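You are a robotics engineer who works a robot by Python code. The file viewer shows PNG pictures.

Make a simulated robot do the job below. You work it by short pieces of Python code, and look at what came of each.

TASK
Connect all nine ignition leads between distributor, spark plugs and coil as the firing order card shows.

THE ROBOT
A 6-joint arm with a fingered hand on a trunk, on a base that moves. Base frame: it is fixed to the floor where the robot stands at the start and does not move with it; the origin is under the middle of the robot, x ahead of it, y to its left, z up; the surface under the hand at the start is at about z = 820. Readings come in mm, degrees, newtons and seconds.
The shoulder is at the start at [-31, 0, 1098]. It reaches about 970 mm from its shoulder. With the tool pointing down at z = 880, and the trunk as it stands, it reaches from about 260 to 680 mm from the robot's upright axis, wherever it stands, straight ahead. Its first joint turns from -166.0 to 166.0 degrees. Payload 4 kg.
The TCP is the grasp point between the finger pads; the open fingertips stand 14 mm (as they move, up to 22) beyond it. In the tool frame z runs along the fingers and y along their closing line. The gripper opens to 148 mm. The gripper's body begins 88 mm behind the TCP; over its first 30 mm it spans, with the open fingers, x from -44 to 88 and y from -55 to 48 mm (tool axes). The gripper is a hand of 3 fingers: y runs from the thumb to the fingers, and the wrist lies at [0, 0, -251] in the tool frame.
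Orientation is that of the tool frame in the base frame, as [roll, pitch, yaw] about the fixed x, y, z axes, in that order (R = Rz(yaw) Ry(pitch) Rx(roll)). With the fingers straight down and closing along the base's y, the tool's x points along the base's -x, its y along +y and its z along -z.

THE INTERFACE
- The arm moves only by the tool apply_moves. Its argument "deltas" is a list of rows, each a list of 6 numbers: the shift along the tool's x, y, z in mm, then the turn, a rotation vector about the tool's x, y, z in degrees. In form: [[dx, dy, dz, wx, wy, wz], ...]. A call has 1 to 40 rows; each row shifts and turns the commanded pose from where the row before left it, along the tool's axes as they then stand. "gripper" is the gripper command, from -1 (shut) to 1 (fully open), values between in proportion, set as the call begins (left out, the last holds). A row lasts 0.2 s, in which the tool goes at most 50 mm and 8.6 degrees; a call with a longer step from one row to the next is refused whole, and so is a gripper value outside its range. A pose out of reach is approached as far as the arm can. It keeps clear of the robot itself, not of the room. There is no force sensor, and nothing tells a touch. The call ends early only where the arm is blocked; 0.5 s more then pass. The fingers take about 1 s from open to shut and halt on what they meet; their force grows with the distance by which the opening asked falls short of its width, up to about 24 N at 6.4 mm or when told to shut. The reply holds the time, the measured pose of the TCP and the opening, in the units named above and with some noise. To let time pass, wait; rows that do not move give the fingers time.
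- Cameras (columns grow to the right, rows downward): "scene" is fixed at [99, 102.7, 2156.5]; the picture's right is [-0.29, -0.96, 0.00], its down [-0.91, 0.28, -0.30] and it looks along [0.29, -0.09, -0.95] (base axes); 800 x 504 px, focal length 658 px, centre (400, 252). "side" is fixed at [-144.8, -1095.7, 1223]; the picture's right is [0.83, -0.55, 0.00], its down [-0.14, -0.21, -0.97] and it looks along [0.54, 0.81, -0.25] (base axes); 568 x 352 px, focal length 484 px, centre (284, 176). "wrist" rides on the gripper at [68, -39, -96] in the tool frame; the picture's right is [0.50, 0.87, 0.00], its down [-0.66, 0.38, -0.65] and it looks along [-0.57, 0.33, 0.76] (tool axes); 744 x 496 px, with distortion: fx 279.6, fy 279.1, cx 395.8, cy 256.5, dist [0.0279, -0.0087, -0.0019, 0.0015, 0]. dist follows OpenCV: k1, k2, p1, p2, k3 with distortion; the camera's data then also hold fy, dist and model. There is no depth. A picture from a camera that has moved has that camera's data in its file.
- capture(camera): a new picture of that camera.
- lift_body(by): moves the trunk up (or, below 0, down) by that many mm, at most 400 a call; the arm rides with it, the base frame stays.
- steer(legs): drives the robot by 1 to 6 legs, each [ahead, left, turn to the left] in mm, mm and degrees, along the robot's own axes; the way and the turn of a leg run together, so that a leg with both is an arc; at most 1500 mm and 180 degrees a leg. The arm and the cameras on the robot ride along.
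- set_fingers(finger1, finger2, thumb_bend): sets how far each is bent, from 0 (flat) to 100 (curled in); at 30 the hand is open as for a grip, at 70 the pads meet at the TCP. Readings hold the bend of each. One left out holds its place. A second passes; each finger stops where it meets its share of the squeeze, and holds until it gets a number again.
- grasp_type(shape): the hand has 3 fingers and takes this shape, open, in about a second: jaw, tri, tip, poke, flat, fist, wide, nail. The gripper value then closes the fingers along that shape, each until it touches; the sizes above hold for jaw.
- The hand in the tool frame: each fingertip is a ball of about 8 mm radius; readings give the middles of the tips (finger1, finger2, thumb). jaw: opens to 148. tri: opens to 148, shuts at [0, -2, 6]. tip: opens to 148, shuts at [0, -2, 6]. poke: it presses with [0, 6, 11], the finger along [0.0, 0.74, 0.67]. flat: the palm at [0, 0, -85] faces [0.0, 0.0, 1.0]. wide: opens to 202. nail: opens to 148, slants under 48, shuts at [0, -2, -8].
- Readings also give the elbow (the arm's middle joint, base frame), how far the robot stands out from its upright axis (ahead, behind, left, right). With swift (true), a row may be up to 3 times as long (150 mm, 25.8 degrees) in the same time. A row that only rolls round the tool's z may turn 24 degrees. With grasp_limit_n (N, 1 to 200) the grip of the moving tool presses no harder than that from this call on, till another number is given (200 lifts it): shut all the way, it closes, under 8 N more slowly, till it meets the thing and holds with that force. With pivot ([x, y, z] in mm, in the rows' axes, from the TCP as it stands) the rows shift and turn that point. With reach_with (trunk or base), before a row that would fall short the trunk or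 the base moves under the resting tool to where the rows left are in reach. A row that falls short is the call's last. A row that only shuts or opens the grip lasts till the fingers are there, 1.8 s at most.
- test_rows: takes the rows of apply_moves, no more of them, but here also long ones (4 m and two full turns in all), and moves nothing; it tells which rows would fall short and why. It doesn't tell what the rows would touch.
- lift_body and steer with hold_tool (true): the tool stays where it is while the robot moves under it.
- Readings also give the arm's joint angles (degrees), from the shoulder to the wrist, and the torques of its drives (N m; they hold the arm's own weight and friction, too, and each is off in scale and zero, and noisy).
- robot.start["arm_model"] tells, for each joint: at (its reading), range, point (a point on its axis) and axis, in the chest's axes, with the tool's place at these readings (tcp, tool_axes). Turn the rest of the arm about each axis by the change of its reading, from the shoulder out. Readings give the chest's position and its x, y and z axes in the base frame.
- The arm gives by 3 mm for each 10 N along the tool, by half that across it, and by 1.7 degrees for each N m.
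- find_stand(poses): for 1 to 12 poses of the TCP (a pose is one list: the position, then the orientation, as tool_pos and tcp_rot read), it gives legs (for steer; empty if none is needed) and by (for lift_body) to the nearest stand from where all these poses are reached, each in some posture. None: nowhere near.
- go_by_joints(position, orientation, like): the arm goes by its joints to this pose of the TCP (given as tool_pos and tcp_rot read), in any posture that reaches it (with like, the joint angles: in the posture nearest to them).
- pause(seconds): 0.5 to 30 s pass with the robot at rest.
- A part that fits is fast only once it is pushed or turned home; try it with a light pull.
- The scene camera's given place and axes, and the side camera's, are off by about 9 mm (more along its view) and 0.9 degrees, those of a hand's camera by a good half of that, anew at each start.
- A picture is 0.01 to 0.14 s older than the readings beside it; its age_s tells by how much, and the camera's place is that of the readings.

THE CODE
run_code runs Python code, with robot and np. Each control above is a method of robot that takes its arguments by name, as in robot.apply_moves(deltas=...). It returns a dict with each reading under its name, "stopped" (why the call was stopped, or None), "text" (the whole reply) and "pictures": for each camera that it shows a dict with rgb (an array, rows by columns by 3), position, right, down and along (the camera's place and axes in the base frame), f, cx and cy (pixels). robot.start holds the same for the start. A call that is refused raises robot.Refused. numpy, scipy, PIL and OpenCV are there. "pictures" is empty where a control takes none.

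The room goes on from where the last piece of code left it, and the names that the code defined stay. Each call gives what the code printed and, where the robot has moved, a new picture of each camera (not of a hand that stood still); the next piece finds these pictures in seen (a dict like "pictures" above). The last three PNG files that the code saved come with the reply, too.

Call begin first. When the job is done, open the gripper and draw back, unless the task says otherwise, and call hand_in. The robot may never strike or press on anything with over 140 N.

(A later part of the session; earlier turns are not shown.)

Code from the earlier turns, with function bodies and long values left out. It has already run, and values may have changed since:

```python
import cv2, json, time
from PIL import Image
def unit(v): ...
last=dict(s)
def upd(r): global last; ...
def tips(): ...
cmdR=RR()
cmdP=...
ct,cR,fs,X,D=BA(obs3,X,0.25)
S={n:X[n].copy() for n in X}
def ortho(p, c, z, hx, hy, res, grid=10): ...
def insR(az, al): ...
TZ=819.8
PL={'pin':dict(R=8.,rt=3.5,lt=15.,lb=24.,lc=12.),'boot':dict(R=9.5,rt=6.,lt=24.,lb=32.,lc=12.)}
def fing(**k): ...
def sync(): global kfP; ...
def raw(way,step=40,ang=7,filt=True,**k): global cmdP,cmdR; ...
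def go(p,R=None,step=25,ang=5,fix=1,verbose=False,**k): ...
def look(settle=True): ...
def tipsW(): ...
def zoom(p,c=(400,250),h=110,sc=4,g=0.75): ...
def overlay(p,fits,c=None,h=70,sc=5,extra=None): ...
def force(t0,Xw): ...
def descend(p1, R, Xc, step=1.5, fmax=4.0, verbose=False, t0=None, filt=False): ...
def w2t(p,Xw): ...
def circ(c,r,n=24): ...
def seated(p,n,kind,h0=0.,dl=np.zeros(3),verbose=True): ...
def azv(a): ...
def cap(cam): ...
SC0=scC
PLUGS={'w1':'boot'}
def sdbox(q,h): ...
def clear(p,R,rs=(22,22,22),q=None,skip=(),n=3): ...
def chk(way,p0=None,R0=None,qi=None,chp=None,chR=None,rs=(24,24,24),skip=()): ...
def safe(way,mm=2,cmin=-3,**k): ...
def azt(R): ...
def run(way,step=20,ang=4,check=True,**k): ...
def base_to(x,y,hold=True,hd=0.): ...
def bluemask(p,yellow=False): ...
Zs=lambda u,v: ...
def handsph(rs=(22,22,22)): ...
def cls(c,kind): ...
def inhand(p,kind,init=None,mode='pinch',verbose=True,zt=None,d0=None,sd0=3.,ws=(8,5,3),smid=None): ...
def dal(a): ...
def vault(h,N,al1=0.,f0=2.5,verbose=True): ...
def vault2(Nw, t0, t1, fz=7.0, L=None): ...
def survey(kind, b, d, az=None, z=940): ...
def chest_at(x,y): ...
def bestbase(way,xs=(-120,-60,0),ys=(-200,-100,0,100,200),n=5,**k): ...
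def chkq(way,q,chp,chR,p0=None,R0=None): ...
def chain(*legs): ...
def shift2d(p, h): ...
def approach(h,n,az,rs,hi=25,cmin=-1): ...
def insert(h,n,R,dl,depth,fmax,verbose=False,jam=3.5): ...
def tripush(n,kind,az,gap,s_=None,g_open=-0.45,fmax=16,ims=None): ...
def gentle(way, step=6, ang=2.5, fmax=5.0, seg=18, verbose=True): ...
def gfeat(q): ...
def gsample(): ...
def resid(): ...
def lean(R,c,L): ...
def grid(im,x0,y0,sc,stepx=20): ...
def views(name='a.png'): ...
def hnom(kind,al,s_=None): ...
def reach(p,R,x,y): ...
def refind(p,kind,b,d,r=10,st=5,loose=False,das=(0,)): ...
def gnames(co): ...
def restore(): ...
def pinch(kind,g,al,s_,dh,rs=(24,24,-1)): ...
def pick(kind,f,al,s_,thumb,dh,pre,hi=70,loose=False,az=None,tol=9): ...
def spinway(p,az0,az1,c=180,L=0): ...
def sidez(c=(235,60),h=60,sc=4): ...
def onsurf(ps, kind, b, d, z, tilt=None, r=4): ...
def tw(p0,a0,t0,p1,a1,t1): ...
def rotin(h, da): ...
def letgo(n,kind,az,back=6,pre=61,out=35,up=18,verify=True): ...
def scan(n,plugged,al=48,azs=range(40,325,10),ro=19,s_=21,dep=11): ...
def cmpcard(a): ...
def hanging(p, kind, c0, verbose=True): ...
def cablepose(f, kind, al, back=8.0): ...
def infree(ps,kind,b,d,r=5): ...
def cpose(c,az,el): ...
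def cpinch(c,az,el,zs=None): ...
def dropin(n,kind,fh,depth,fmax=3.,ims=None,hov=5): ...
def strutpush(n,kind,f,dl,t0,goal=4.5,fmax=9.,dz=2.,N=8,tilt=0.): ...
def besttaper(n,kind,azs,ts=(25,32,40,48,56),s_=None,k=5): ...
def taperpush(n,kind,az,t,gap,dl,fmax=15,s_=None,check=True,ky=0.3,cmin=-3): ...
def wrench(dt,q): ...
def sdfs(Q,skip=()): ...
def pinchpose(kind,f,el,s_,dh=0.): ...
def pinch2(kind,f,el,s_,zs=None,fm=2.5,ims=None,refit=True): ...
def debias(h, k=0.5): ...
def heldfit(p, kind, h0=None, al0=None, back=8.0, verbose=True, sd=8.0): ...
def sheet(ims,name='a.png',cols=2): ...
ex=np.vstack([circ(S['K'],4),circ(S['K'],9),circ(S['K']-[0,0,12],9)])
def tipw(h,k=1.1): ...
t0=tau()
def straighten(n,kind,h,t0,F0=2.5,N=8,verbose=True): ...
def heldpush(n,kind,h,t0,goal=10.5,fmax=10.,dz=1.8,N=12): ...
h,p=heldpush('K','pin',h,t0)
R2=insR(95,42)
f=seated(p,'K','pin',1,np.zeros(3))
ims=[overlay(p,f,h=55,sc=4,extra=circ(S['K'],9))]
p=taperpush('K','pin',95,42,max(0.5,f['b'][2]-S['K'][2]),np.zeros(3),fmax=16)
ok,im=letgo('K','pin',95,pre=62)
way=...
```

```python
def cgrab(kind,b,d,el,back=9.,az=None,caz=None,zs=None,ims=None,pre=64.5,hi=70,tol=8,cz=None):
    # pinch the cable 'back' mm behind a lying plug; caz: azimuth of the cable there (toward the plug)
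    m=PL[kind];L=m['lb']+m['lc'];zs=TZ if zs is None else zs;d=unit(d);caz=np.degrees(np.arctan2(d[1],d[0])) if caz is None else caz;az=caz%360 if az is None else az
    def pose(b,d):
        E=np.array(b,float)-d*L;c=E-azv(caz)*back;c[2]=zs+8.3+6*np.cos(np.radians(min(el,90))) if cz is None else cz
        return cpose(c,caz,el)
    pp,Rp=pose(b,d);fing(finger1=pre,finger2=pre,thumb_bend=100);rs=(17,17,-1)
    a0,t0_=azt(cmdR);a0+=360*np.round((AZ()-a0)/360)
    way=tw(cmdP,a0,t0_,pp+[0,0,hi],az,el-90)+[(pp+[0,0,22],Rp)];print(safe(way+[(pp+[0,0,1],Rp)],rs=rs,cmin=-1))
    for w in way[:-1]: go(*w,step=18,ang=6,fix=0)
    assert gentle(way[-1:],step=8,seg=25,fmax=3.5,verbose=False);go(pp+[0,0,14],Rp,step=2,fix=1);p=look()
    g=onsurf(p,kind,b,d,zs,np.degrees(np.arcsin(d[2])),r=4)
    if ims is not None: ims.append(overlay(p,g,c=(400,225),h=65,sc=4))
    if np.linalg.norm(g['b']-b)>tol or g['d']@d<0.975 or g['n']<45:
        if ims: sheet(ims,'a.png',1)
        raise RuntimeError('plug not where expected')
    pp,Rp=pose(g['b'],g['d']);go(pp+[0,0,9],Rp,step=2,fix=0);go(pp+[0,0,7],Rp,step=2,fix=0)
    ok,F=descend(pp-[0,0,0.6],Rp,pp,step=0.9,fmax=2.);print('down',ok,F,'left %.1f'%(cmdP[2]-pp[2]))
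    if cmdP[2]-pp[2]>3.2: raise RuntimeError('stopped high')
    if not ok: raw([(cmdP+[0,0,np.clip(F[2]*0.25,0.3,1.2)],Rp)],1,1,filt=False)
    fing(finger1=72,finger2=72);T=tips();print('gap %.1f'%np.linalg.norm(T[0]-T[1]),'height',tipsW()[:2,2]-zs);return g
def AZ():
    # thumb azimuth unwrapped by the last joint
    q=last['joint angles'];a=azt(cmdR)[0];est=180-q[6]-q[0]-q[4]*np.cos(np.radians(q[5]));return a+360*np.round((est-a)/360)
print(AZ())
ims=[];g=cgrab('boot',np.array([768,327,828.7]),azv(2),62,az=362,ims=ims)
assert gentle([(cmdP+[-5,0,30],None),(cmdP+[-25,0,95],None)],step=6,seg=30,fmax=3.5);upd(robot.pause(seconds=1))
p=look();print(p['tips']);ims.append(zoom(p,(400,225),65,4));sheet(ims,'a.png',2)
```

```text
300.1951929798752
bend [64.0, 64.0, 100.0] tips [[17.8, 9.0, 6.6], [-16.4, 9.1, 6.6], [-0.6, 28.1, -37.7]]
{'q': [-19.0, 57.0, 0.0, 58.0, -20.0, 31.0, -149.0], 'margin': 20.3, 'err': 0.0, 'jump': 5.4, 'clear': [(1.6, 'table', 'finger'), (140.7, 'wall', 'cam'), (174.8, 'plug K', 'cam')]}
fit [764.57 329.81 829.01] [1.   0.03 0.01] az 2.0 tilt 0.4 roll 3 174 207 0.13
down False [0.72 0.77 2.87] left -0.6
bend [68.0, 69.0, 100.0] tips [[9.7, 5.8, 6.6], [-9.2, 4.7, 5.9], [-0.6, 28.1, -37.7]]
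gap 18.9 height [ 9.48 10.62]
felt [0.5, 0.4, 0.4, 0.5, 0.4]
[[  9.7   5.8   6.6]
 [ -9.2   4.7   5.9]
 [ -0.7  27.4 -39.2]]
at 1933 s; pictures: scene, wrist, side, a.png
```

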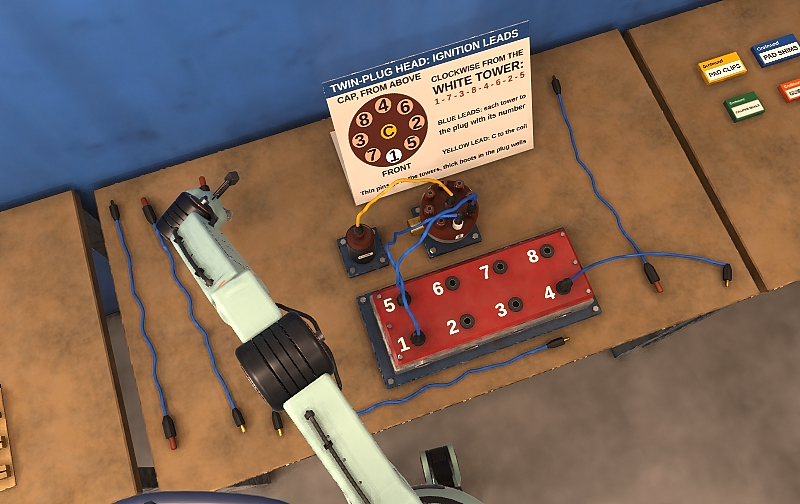

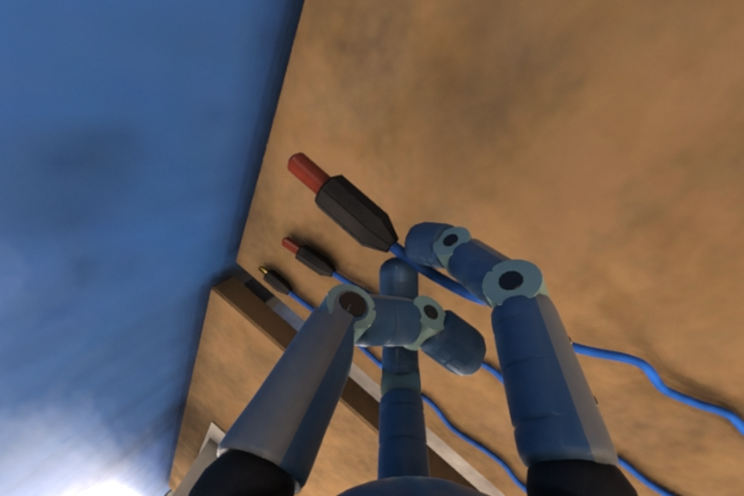

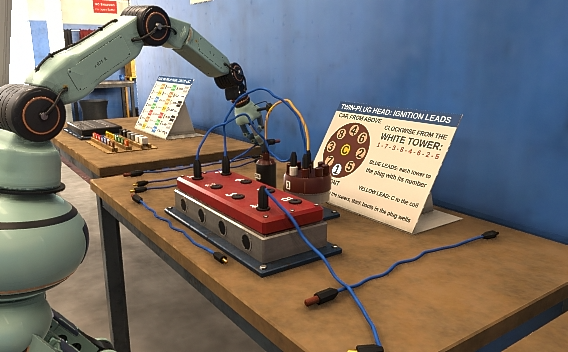

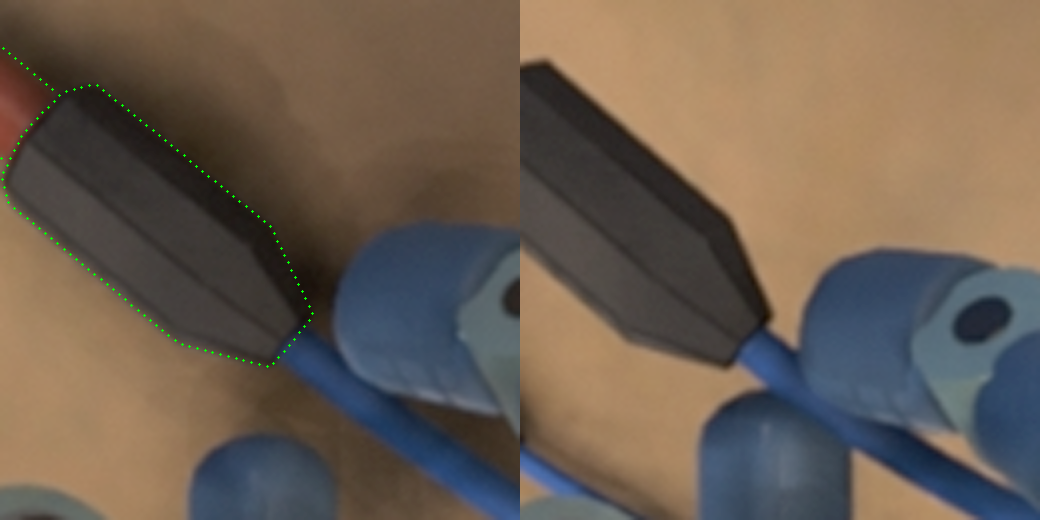

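```python
print(ct, AZ())
```

```text
[ 77.01 -48.05 -98.31] 361.9869998954177
at 1933 s; pictures: none, as the robot has not moved
```

```python
print(PL)
views('a.png')
```

```text
{'pin': {'R': 8.1, 'rt': 3.3, 'lt': 14.3, 'lb': 24.0, 'lc': 12.0, 're': 4.5, 'ch': 1.3, 'cl': 2.0}, 'boot': {'R': 9.55, 'rt': 6.0, 'lt': 23.7, 'lb': 32.0, 'lc': 12.0, 're': 4.4, 'ch': 2.0, 'cl': 2.0}}
at 1933 s; pictures: a.png
```

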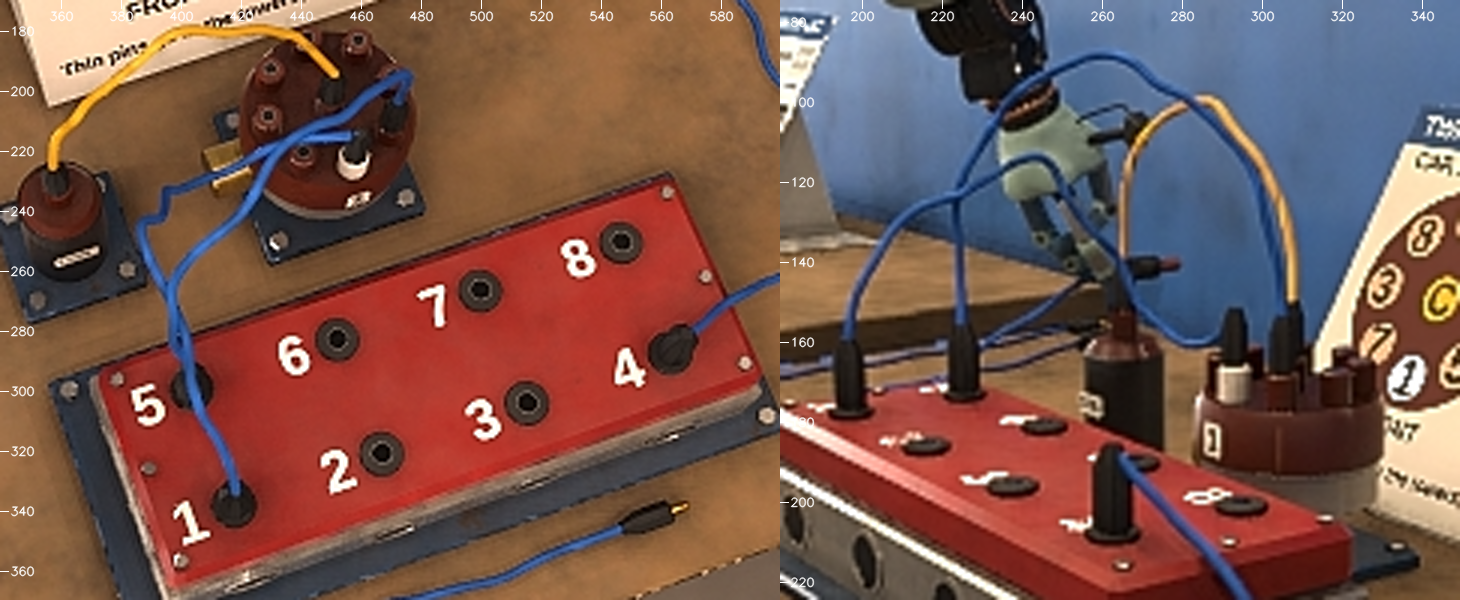

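```python
a=cap('scene');b=cap('side');p=look(False)
Image.fromarray(cv2.resize(a['rgb'],None,fx=2,fy=2,interpolation=cv2.INTER_CUBIC)).save('a.png')
Image.fromarray(cv2.resize(b['rgb'],None,fx=2.5,fy=2.5,interpolation=cv2.INTER_CUBIC)).save('b.png')
Image.fromarray(cv2.resize(p['rgb'],None,fx=2,fy=2,interpolation=cv2.INTER_CUBIC)).save('c.png')
print(last['joint angles'],cmdP,azt(cmdR),tips())
```

```text
[-20.7, 44.6, 0.0, 67.0, -20.3, 34.9, -148.5] [686.36 326.9  933.05] (np.float64(1.9869998954176964), np.float64(-27.89469792150899)) [[  9.7   5.8   6.6]
 [ -9.2   4.7   5.9]
 [ -0.7  27.4 -39.2]]
at 1933 s; pictures: a.png, b.png, c.png
```

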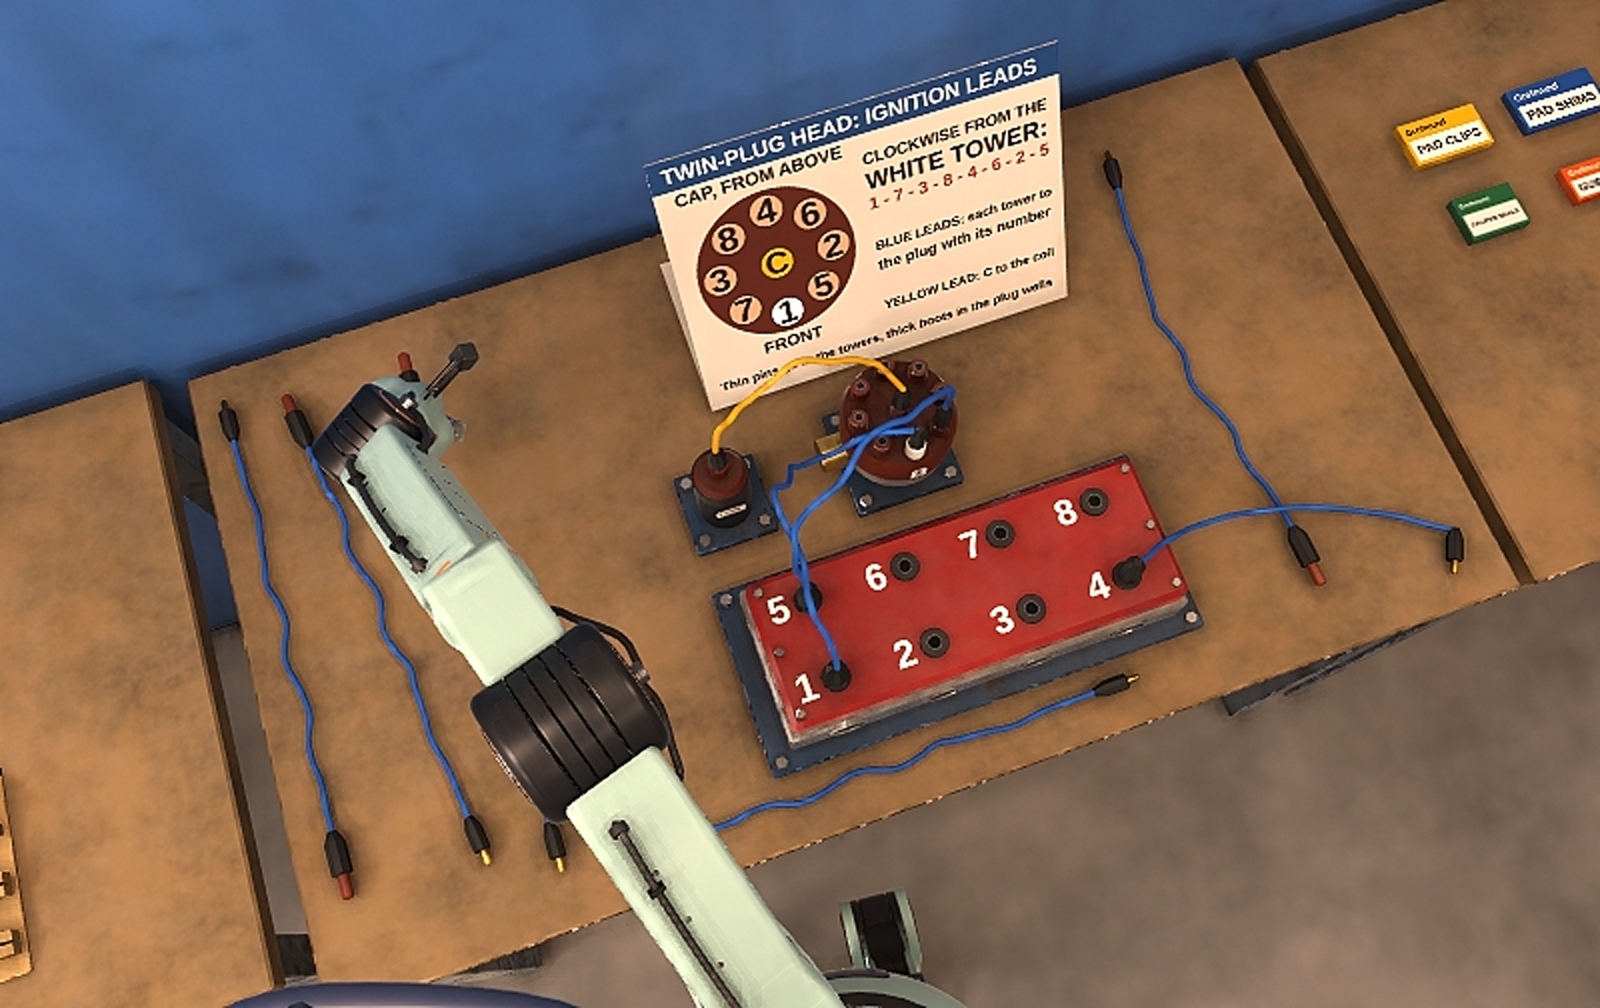

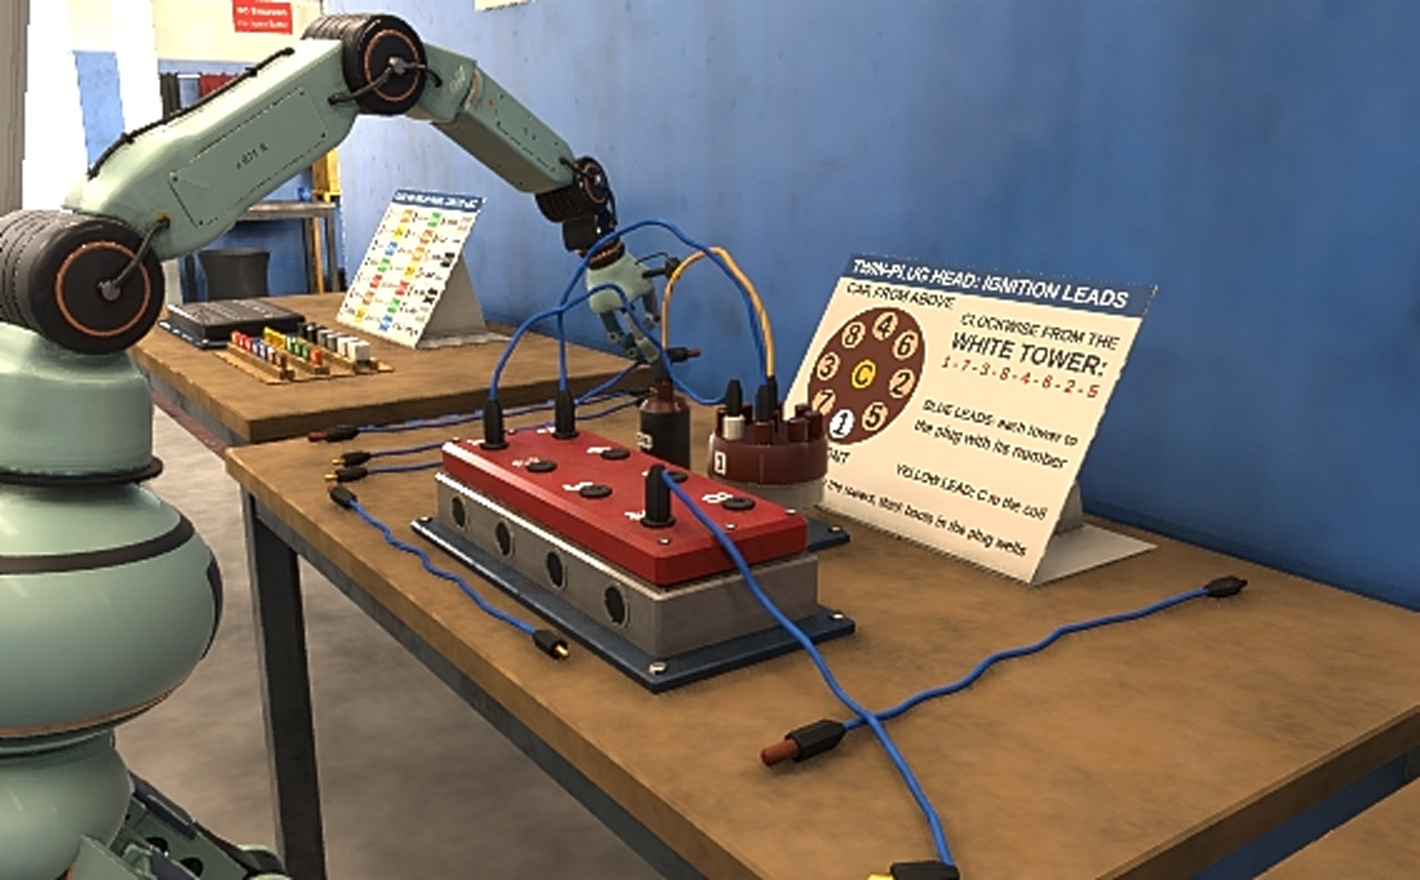

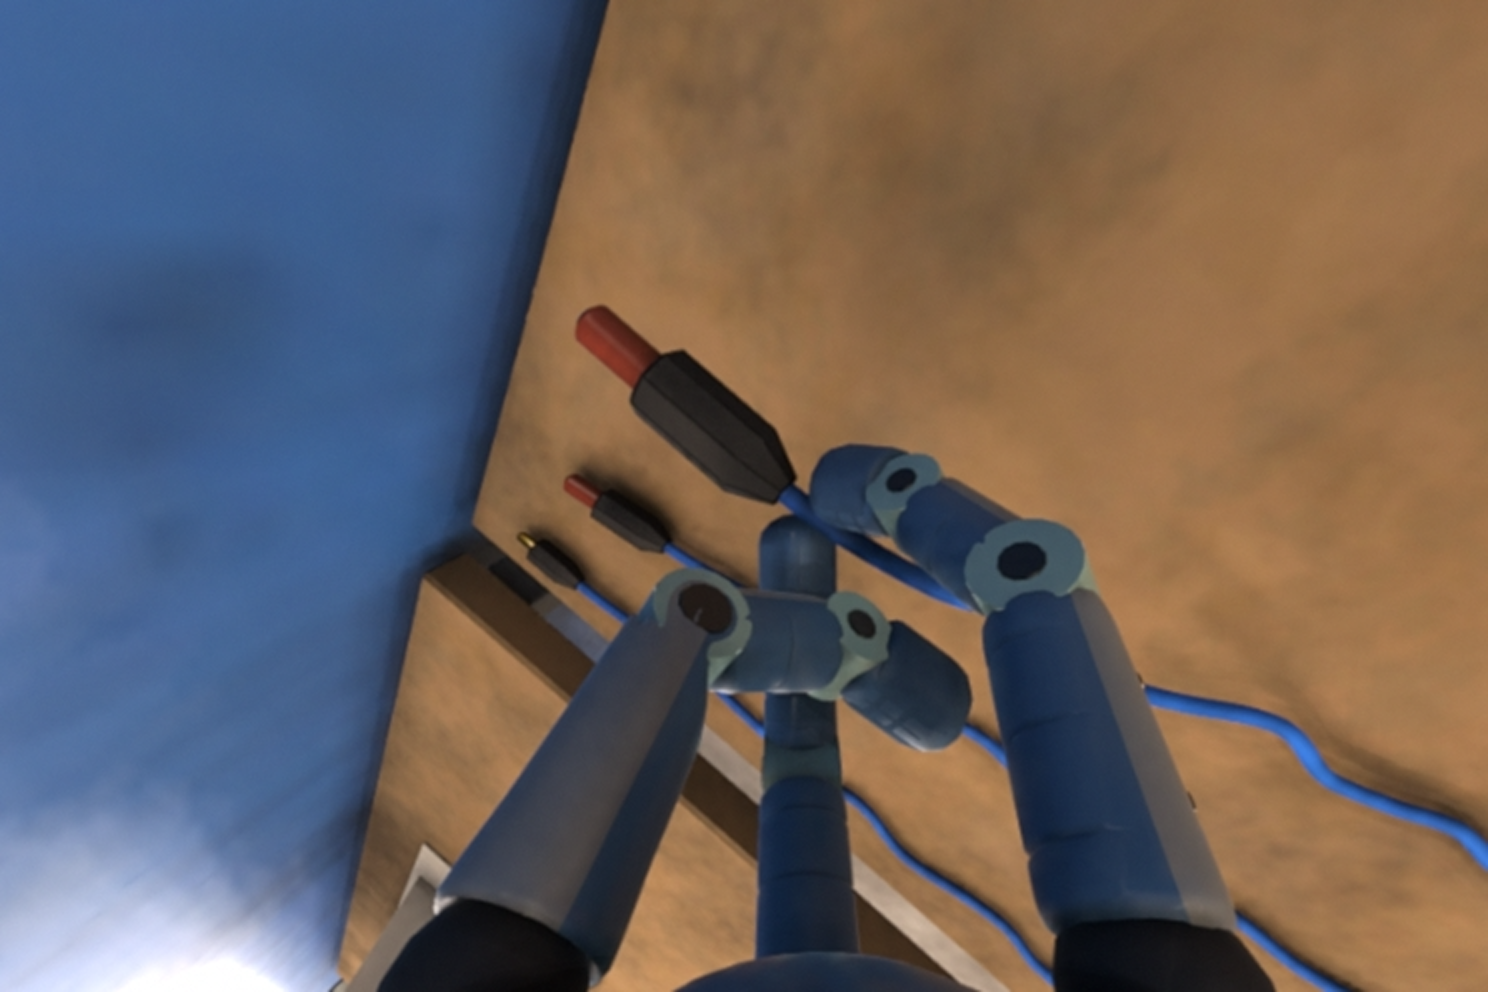

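```python
p=look(False);h=heldfit(p,'boot',al0=62)
for az in (200,215,230,245,260,275):
    for t in (62,80):
        R=insR(az,t);pp=S['w6']+[0,0,53]-R@np.array([0,5,6.])
        print(az,t,clear(pp,R,(10,10,-1),n=1),[(x,y,(reach(pp,R,x,y) or [None])[0]) for x in (-100,-200,-300) for y in (-300,-150,0)])
print(last['chest position'],last['robot x, y, heading'])
pin0=np.array([282,309,828.])
way=tw(cmdP,362,-28,(630,315,1070),358,-42)+tw((630,315,1070),358,-42,(550,290,1150),352,-55)+tw((550,290,1150),352,-55,(460,220,1185),340,-55)
print(chk(way,rs=(10,10,-1)),[np.linalg.norm(w[0]-pin0).round() for w in way],np.linalg.norm(cmdP-pin0))
```

```text
held: tip [  0.87 -64.75  44.95] al 62.0 yaw 1.6 end-pinch [ -1.22 -10.25   6.92] 223 224 0.22 | W [764.61 328.71 923.61] [ 1.    0.01 -0.  ]
200 62 [(39.6, 'head', 'finger')] [(-100, -300, 11), (-100, -150, 6), (-100, 0, 14), (-200, -300, 28), (-200, -150, 25), (-200, 0, 32), (-300, -300, 49), (-300, -150, 46), (-300, 0, 52)]
200 80 [(7.2, 'head', 'cam')] [(-100, -300, 8), (-100, -150, 4), (-100, 0, 13), (-200, -300, 25), (-200, -150, 22), (-200, 0, 30), (-300, -300, 45), (-300, -150, 42), (-300, 0, 49)]
215 62 [(39.6, 'head', 'finger')] [(-100, -300, 13), (-100, -150, 13), (-100, 0, 24), (-200, -300, 31), (-200, -150, 31), (-200, 0, 42), (-300, -300, 53), (-300, -150, 53), (-300, 0, 63)]
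215 80 [(11.1, 'head', 'cam')] [(-100, -300, 10), (-100, -150, 12), (-100, 0, 24), (-200, -300, 28), (-200, -150, 30), (-200, 0, 41), (-300, -300, 49), (-300, -150, 50), (-300, 0, 49)]
230 62 [(39.6, 'head', 'finger')] [(-100, -300, 19), (-100, -150, 19), (-100, 0, 26), (-200, -300, 26), (-200, -150, 32), (-200, 0, 38), (-300, -300, 45), (-300, -150, 48), (-300, 0, 50)]
230 80 [(8.2, 'head', 'cam')] [(-100, -300, 17), (-100, -150, 22), (-100, 0, 14), (-200, -300, 37), (-200, -150, 17), (-200, 0, 26), (-300, -300, 57), (-300, -150, 30), (-300, 0, 39)]
245 62 [(39.3, 'head', 'cam')] [(-100, -300, 22), (-100, -150, 25), (-100, 0, 29), (-200, -300, 37), (-200, -150, 38), (-200, 0, 37), (-300, -300, 55), (-300, -150, 48), (-300, 0, 33)]
245 80 [(-5.9, 'plug w4', 'palm')] [(-100, -300, 8), (-100, -150, 13), (-100, 0, 21), (-200, -300, 21), (-200, -150, 26), (-200, 0, 25), (-300, -300, 37), (-300, -150, 37), (-300, 0, 26)]
260 62 [(38.5, 'head', 'cam')] [(-100, -300, 30), (-100, -150, 29), (-100, 0, 27), (-200, -300, 44), (-200, -150, 37), (-200, 0, 23), (-300, -300, 43), (-300, -150, 29), (-300, 0, None)]
260 80 [(-0.0, 'head', 'cam')] [(-100, -300, 17), (-100, -150, 21), (-100, 0, 14), (-200, -300, 32), (-200, -150, 25), (-200, 0, 12), (-300, -300, 35), (-300, -150, 23), (-300, 0, None)]
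275 62 [(38.5, 'head', 'cam')] [(-100, -300, 34), (-100, -150, 29), (-100, 0, 15), (-200, -300, 35), (-200, -150, 22), (-200, 0, None), (-300, -300, None), (-300, -150, None), (-300, 0, None)]
275 80 [(-0.0, 'head', 'cam')] [(-100, -300, 26), (-100, -150, 16), (-100, 0, 2), (-200, -300, 24), (-200, -150, 11), (-200, 0, None), (-300, -300, None), (-300, -150, None), (-300, 0, None)]
[-61.8, 106.2, 1103.0] [-0.9, 109.2, 0.0]
{'q': [-36.0, -8.0, 0.0, 121.0, -74.0, 48.0, -78.0], 'margin': 25.7, 'err': 0.0, 'jump': 9.2, 'clear': [(117.1, 'table', 'finger'), (179.7, 'wall', 'finger'), (205.3, 'card', 'cam')]} [np.float64(424.0), np.float64(419.0), np.float64(409.0)] 418.16872190643727
at 1933 s; pictures: none, as the robot has not moved
```

```python
for w in way:
    go(*w,step=12,ang=4,fix=0);p=look(False);h=heldfit(p,'boot',h)
def both(name='a.png',box=(150,130,640,480),sbox=(90,0,400,300)):
    a=cap('scene');b=cap('side');x0,y0,x1,y1=box;u0,v0,u1,v1=sbox
    A_=cv2.resize(a['rgb'][y0:y1,x0:x1],None,fx=2,fy=2,interpolation=cv2.INTER_CUBIC)
    k=A_.shape[0]/(v1-v0);B_=cv2.resize(b['rgb'][v0:v1,u0:u1],(int((u1-u0)*k),A_.shape[0]),interpolation=cv2.INTER_CUBIC)
    Image.fromarray(np.hstack([A_,B_])).save(name);return a,b
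print(last['joint angles'])
```

```text
held: tip [  0.47 -69.73  32.63] al 71.2 yaw 0.7 end-pinch [ -0.56 -10.9    4.55] 229 242 0.15 | W [ 702.79  312.97 1092.78] [ 0.92 -0.04  0.39]
held: tip [  3.58 -72.04  23.74] al 78.0 yaw 2.8 end-pinch [ -0.01 -11.15   3.42] 249 255 0.15 | W [ 611.27  276.23 1194.04] [ 0.72 -0.15  0.68]
held: tip [  1.92 -73.55  -0.64] al 94.6 yaw 0.9 end-pinch [ -0.14 -10.93  -1.41] 278 284 0.15 | W [ 497.23  202.76 1245.85] [ 0.47 -0.18  0.87]
[-35.7, -8.0, 0.0, 121.6, -75.1, 48.5, -77.6]
at 1943 s; pictures: scene, wrist, side
```

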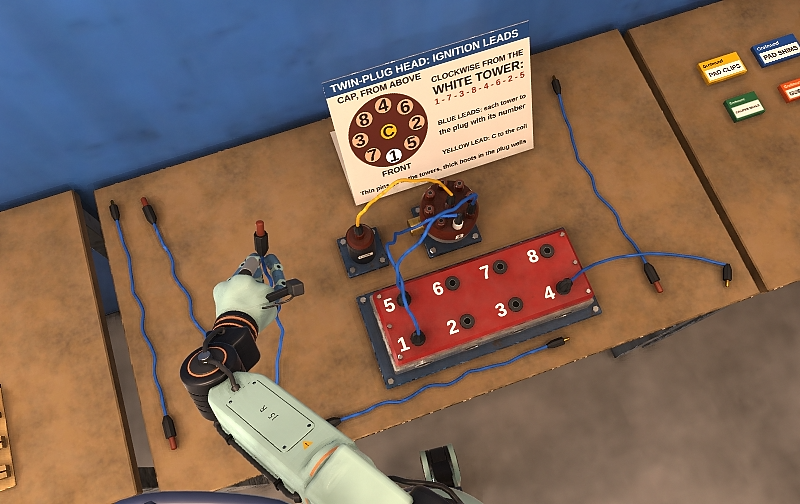

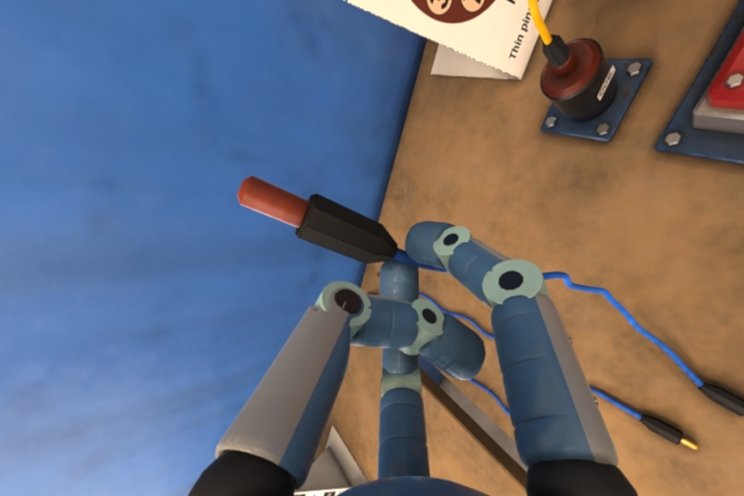

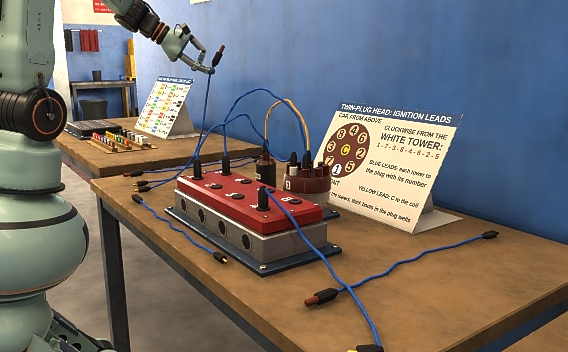

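```python
for w in [way[1],way[0],(np.array([688,327,933.]),insR(2,-35)),(np.array([700,328,870.]),insR(2,-35))]:
    go(*w,step=12,ang=4,fix=0)
p=look(False);h=heldfit(p,'boot',al0=62,sd=25)
Image.fromarray(overlay(h['q'],h,c=(370,230),h=110,sc=3)).save('a.png')
```

```text
held: tip [  0.63 -50.27  64.82] al 44.2 yaw 0.7 end-pinch [-1.24 -7.91 10.11] 183 192 0.19 | W [777.99 329.18 845.95] [ 0.98  0.02 -0.18]
at 1955 s; pictures: scene, wrist, side, a.png
```

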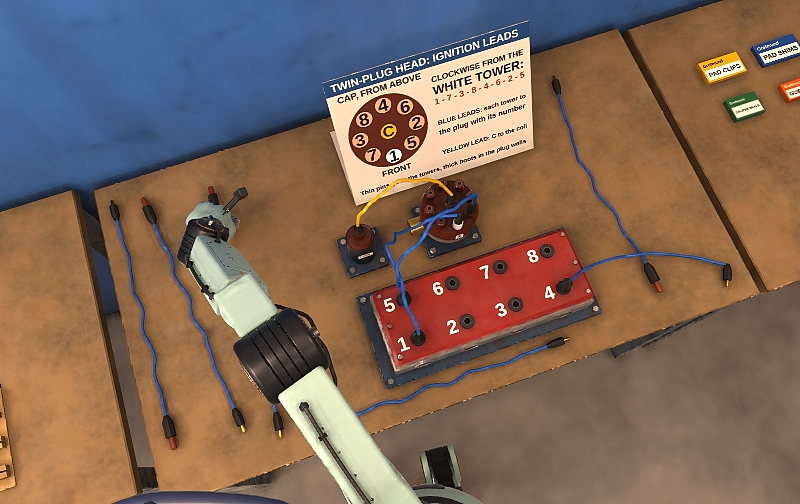

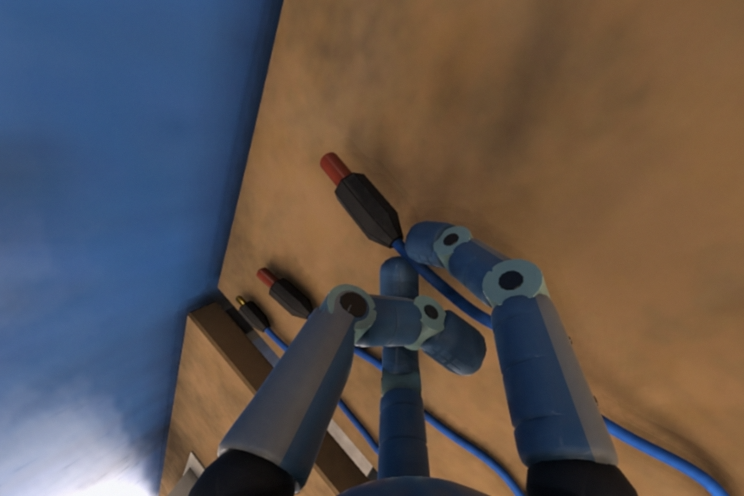

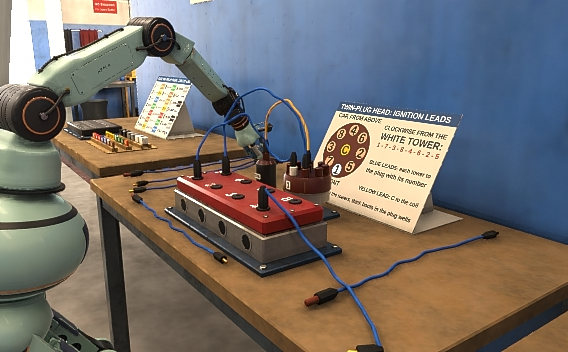

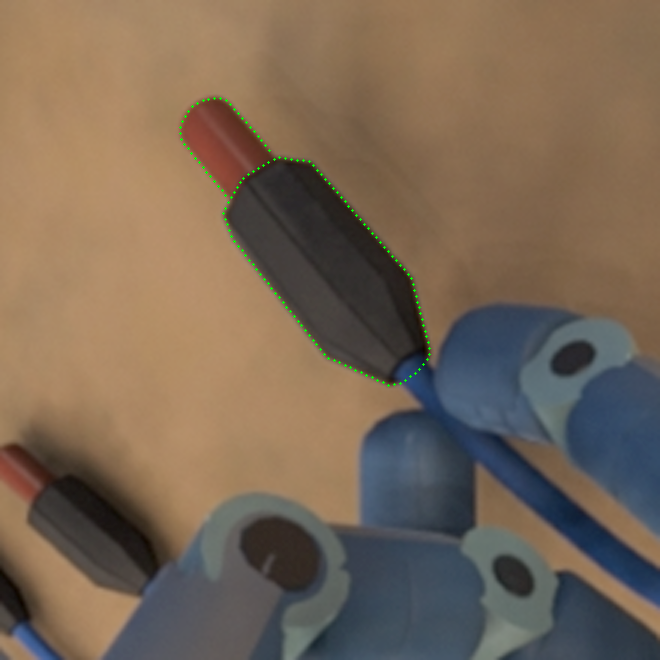

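```python
go((704,328,837),insR(2,-38),step=4,fix=0);fing(finger1=60,finger2=60);go(cmdP+[-5,0,60],None,step=8,fix=0)
fing(finger1=45,finger2=45);TH={}
for b_ in (70,66,64,62,60,58,54,50):
    r=upd(robot.set_fingers(thumb_bend=b_));TH[b_]=tips()[2].copy();print(b_,r['bend'],TH[b_])
p=look();f=refind(p,'boot',(750,329),(1,0,0),r=10,das=(0,));print(f['b'],f['d'],f['n'],f['N'])
Image.fromarray(overlay(p,f,c=(370,230),h=110,sc=3)).save('a.png')
```

```text
bend [60.0, 60.0, 100.0] tips [[22.4, 10.9, 6.3], [-24.4, 12.8, 4.2], [0.3, 27.1, -39.9]]
bend [45.0, 45.0, 100.0] tips [[46.0, 27.3, 6.3], [-45.6, 27.4, 5.3], [0.1, 27.5, -38.7]]
70 [45.0, 45.0, 69.0] [ 0.  -2.4  0.5]
66 [45.0, 45.0, 66.0] [ -1.3 -15.9   6.5]
64 [45.0, 45.0, 64.0] [  0.3 -19.3   5.7]
62 [45.0, 45.0, 62.0] [ -0.4 -22.9   5.8]
60 [45.0, 45.0, 60.0] [  0.3 -27.    5.9]
58 [45.0, 45.0, 57.0] [ -0.1 -32.2   6.2]
54 [45.0, 45.0, 54.0] [  0.4 -38.3   6.3]
50 [45.0, 45.0, 50.0] [ -0.3 -43.9   6. ]
on table [760.65 330.57 829.24] [ 1. -0.  0.] roll 2 151 161 0.14
[760.65 330.57 829.24] [ 1. -0.  0.] 151 161
at 1970 s; pictures: scene, wrist, side, a.png
```

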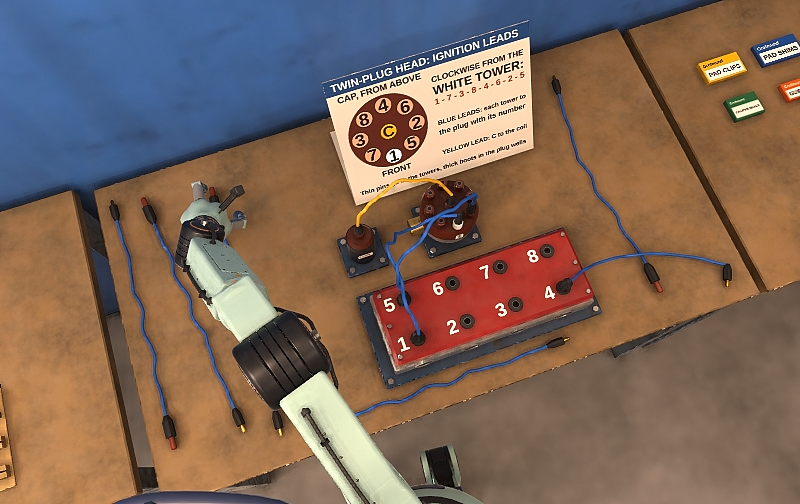

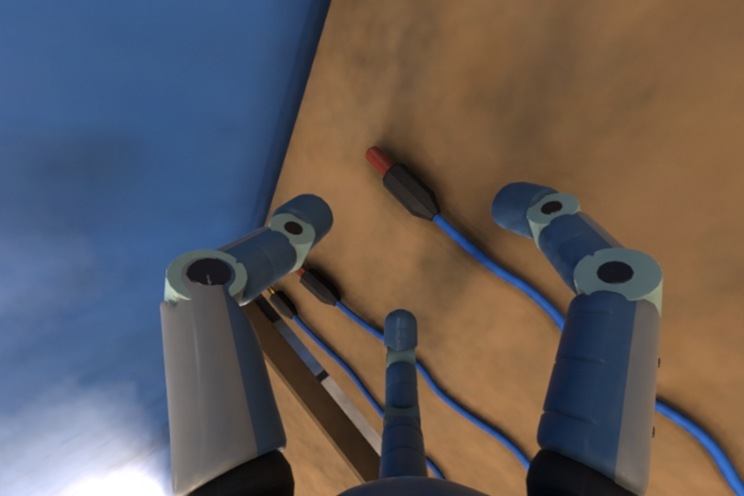

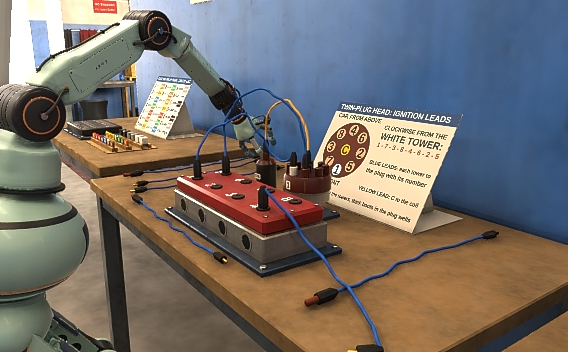

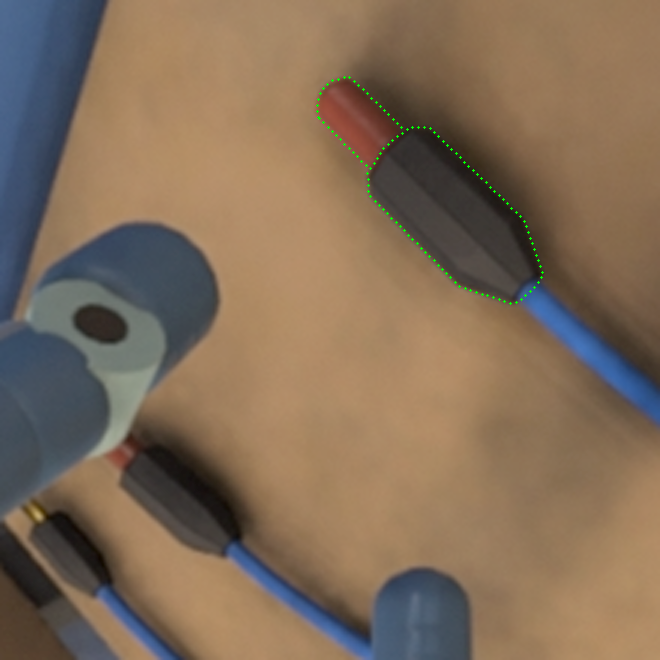

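```python
def cgrab(kind,b,d,el,back=9.,az=None,caz=None,zs=None,ims=None,pre=65.5,hi=70,tol=8,cz=None,thumb=100,stop=None):
    # pinch the cable 'back' mm behind a lying plug; caz: azimuth of the cable there (toward the plug)
    m=PL[kind];L=m['lb']+m['lc'];zs=TZ if zs is None else zs;d=unit(d);caz=np.degrees(np.arctan2(d[1],d[0])) if caz is None else caz;az=caz%360 if az is None else az
    def pose(b,d):
        E=np.array(b,float)-d*L;c=E-azv(caz)*back;c[2]=zs+8.3+5.2*np.cos(np.radians(min(el,90))) if cz is None else cz
        return cpose(c,caz,el)
    pp,Rp=pose(b,d)
    if (last['bend'][2]>75)!=(thumb>75): fing(finger1=50,finger2=50);fing(thumb_bend=thumb);upd(robot.pause(seconds=0.5))
    fing(finger1=pre,finger2=pre,thumb_bend=thumb);rs=(17,17,-1 if thumb>75 else 8+(70-thumb)*1.9)
    a0,t0_=azt(cmdR);a0+=360*np.round((AZ()-a0)/360)
    way=tw(cmdP,a0,t0_,pp+[0,0,hi],az,el-90)+[(pp+[0,0,22],Rp)];print(safe(way+[(pp+[0,0,1],Rp)],rs=rs,cmin=-1))
    for w in way[:-1]: go(*w,step=18,ang=6,fix=0)
    assert gentle(way[-1:],step=8,seg=25,fmax=3.5,verbose=False);go(pp+[0,0,14],Rp,step=2,fix=1);p=look()
    g=onsurf(p,kind,b,d,zs,np.degrees(np.arcsin(d[2])),r=4)
    if ims is not None: ims.append(overlay(p,g,c=(400,225),h=65,sc=4))
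    if np.linalg.norm(g['b']-b)>tol or g['d']@d<0.975 or g['n']<45:
        if ims: sheet(ims,'a.png',1)
        raise RuntimeError('plug not where expected')
    pp,Rp=pose(g['b'],g['d']);go(pp+[0,0,9],Rp,step=2,fix=0);go(pp+[0,0,7],Rp,step=2,fix=0)
    ok,F=descend(pp-[0,0,0.6],Rp,pp,step=0.9,fmax=2.);print('down',ok,F,'left %.1f'%(cmdP[2]-pp[2]))
    if cmdP[2]-pp[2]>3.2: raise RuntimeError('stopped high')
    if not ok: raw([(cmdP+[0,0,np.clip(F[2]*0.25,0.3,1.2)],Rp)],1,1,filt=False)
    fing(finger1=72,finger2=72);T=tips();print('gap %.1f'%np.linalg.norm(T[0]-T[1]),'height',tipsW()[:2,2]-zs)
    return g
ims=[];g=cgrab('boot',f['b'],f['d'],52,back=8,az=360,ims=ims,thumb=54,hi=45)
go(cmdP+[-3,0,25],None,step=3,fix=0);fing(thumb_bend=62);go(cmdP+[-8,0,50],None,step=6,fix=0)
p=look();h=heldfit(p,'boot',al0=50);ims.append(overlay(h['q'],h,c=(380,220),h=65,sc=4));sheet(ims)
```

```text
bend [64.0, 64.0, 54.0] tips [[16.2, 8.7, 6.5], [-15.6, 9.8, 6.3], [0.1, -38.1, 5.6]]
{'q': [-21.0, 54.0, 0.0, 71.0, -55.0, 19.0, -111.0], 'margin': 52.5, 'err': 0.0, 'jump': 4.4, 'clear': [(1.2, 'table', 'finger'), (122.3, 'wall', 'finger'), (190.1, 'coil', 'cam')]}
fit [761.21 330.43 828.91] [ 1.   -0.01  0.  ] az -0.3 tilt 0.2 roll 3 174 194 0.13
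down False [1.31 0.24 1.8 ] left -0.6
bend [68.0, 69.0, 54.0] tips [[9.9, 3.7, 6.7], [-9.2, 4.3, 6.0], [0.5, -37.1, 5.9]]
gap 19.1 height [10.49 10.68]
bend [68.0, 69.0, 62.0] tips [[11.2, 4.3, 7.0], [-9.2, 4.3, 6.0], [-0.7, -22.9, 5.7]]
held: tip [ -2.31 -51.72  64.59] al 44.9 yaw -1.1 end-pinch [-1.97 -8.27 10.12] 153 191 0.23 | W [778.39 333.04 892.54] [ 0.99  0.02 -0.12]
at 1989 s; pictures: scene, wrist, side, a.png
```

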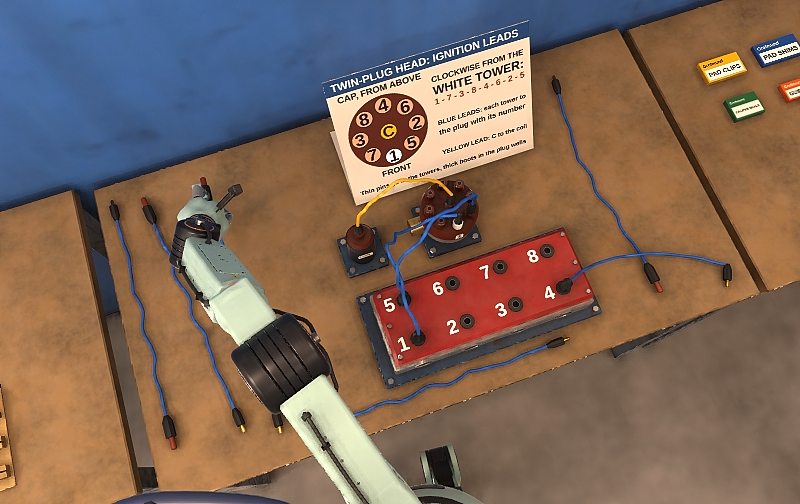

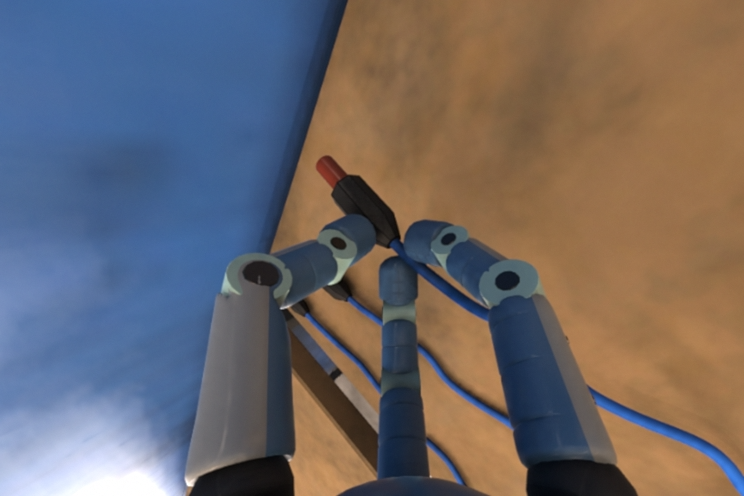

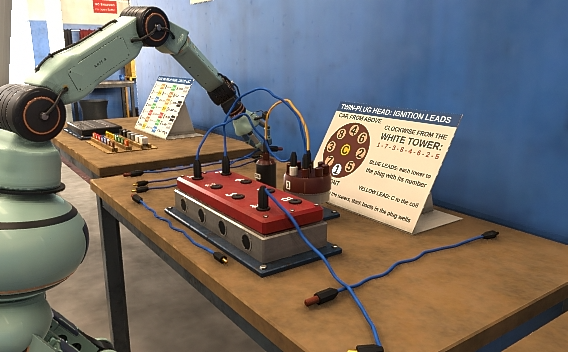

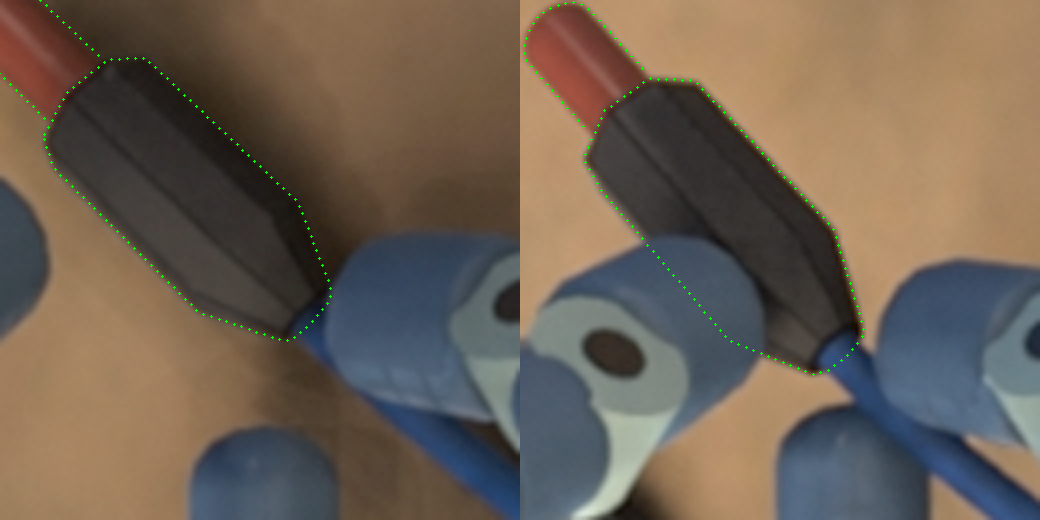

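```python
def trav(way,kind,step=12,ang=4,rs=(10,10,23),check=True,fmax=None,**k):
    global h
    if check: print(safe(way,rs=rs,**k))
    for w in way:
        if fmax is None: go(*w,step=step,ang=ang,fix=0)
        elif not gentle([w],step=step,ang=ang,fmax=fmax,seg=30,verbose=False): return False
        p=look(False);h=heldfit(p,kind,h)
        if h['n']<60: print('lost fit');return False
    return True
way=tw(cmdP,360,-38,(630,315,1065),358,-55)+tw((630,315,1065),358,-55,(550,290,1140),352,-68)+tw((550,290,1140),352,-68,(460,220,1175),340,-68)
trav(way,'boot');print(last['joint angles'],tips())
```

```text
{'q': [-38.0, -5.0, 0.0, 129.0, -97.0, 56.0, -54.0], 'margin': 17.5, 'err': 0.0, 'jump': 8.4, 'clear': [(95.0, 'table', 'finger'), (152.2, 'wall', 'finger'), (196.7, 'plug K', 'cam')]}
held: tip [ -1.06 -57.2   57.84] al 50.3 yaw -0.7 end-pinch [-1.2  -9.4   8.12] 165 204 0.15 | W [ 707.44  315.14 1078.59] [ 0.97 -0.02  0.26]
held: tip [  0.8  -57.58  57.97] al 50.8 yaw 0.7 end-pinch [-1.01 -9.4   8.69] 170 205 0.13 | W [ 624.43  276.86 1172.34] [ 0.86 -0.14  0.49]
held: tip [ -0.16 -57.4   58.02] al 50.5 yaw 0.0 end-pinch [-1.18 -9.43  8.5 ] 168 204 0.12 | W [ 532.51  197.27 1208.17] [ 0.82 -0.3   0.48]
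[-38.8, -4.6, 0.0, 129.0, -97.1, 55.8, -54.4] [[ 11.2   4.3   7. ]
 [ -9.2   4.3   6. ]
 [ -0.7 -22.9   5.7]]
at 1998 s; pictures: scene, wrist, side
```

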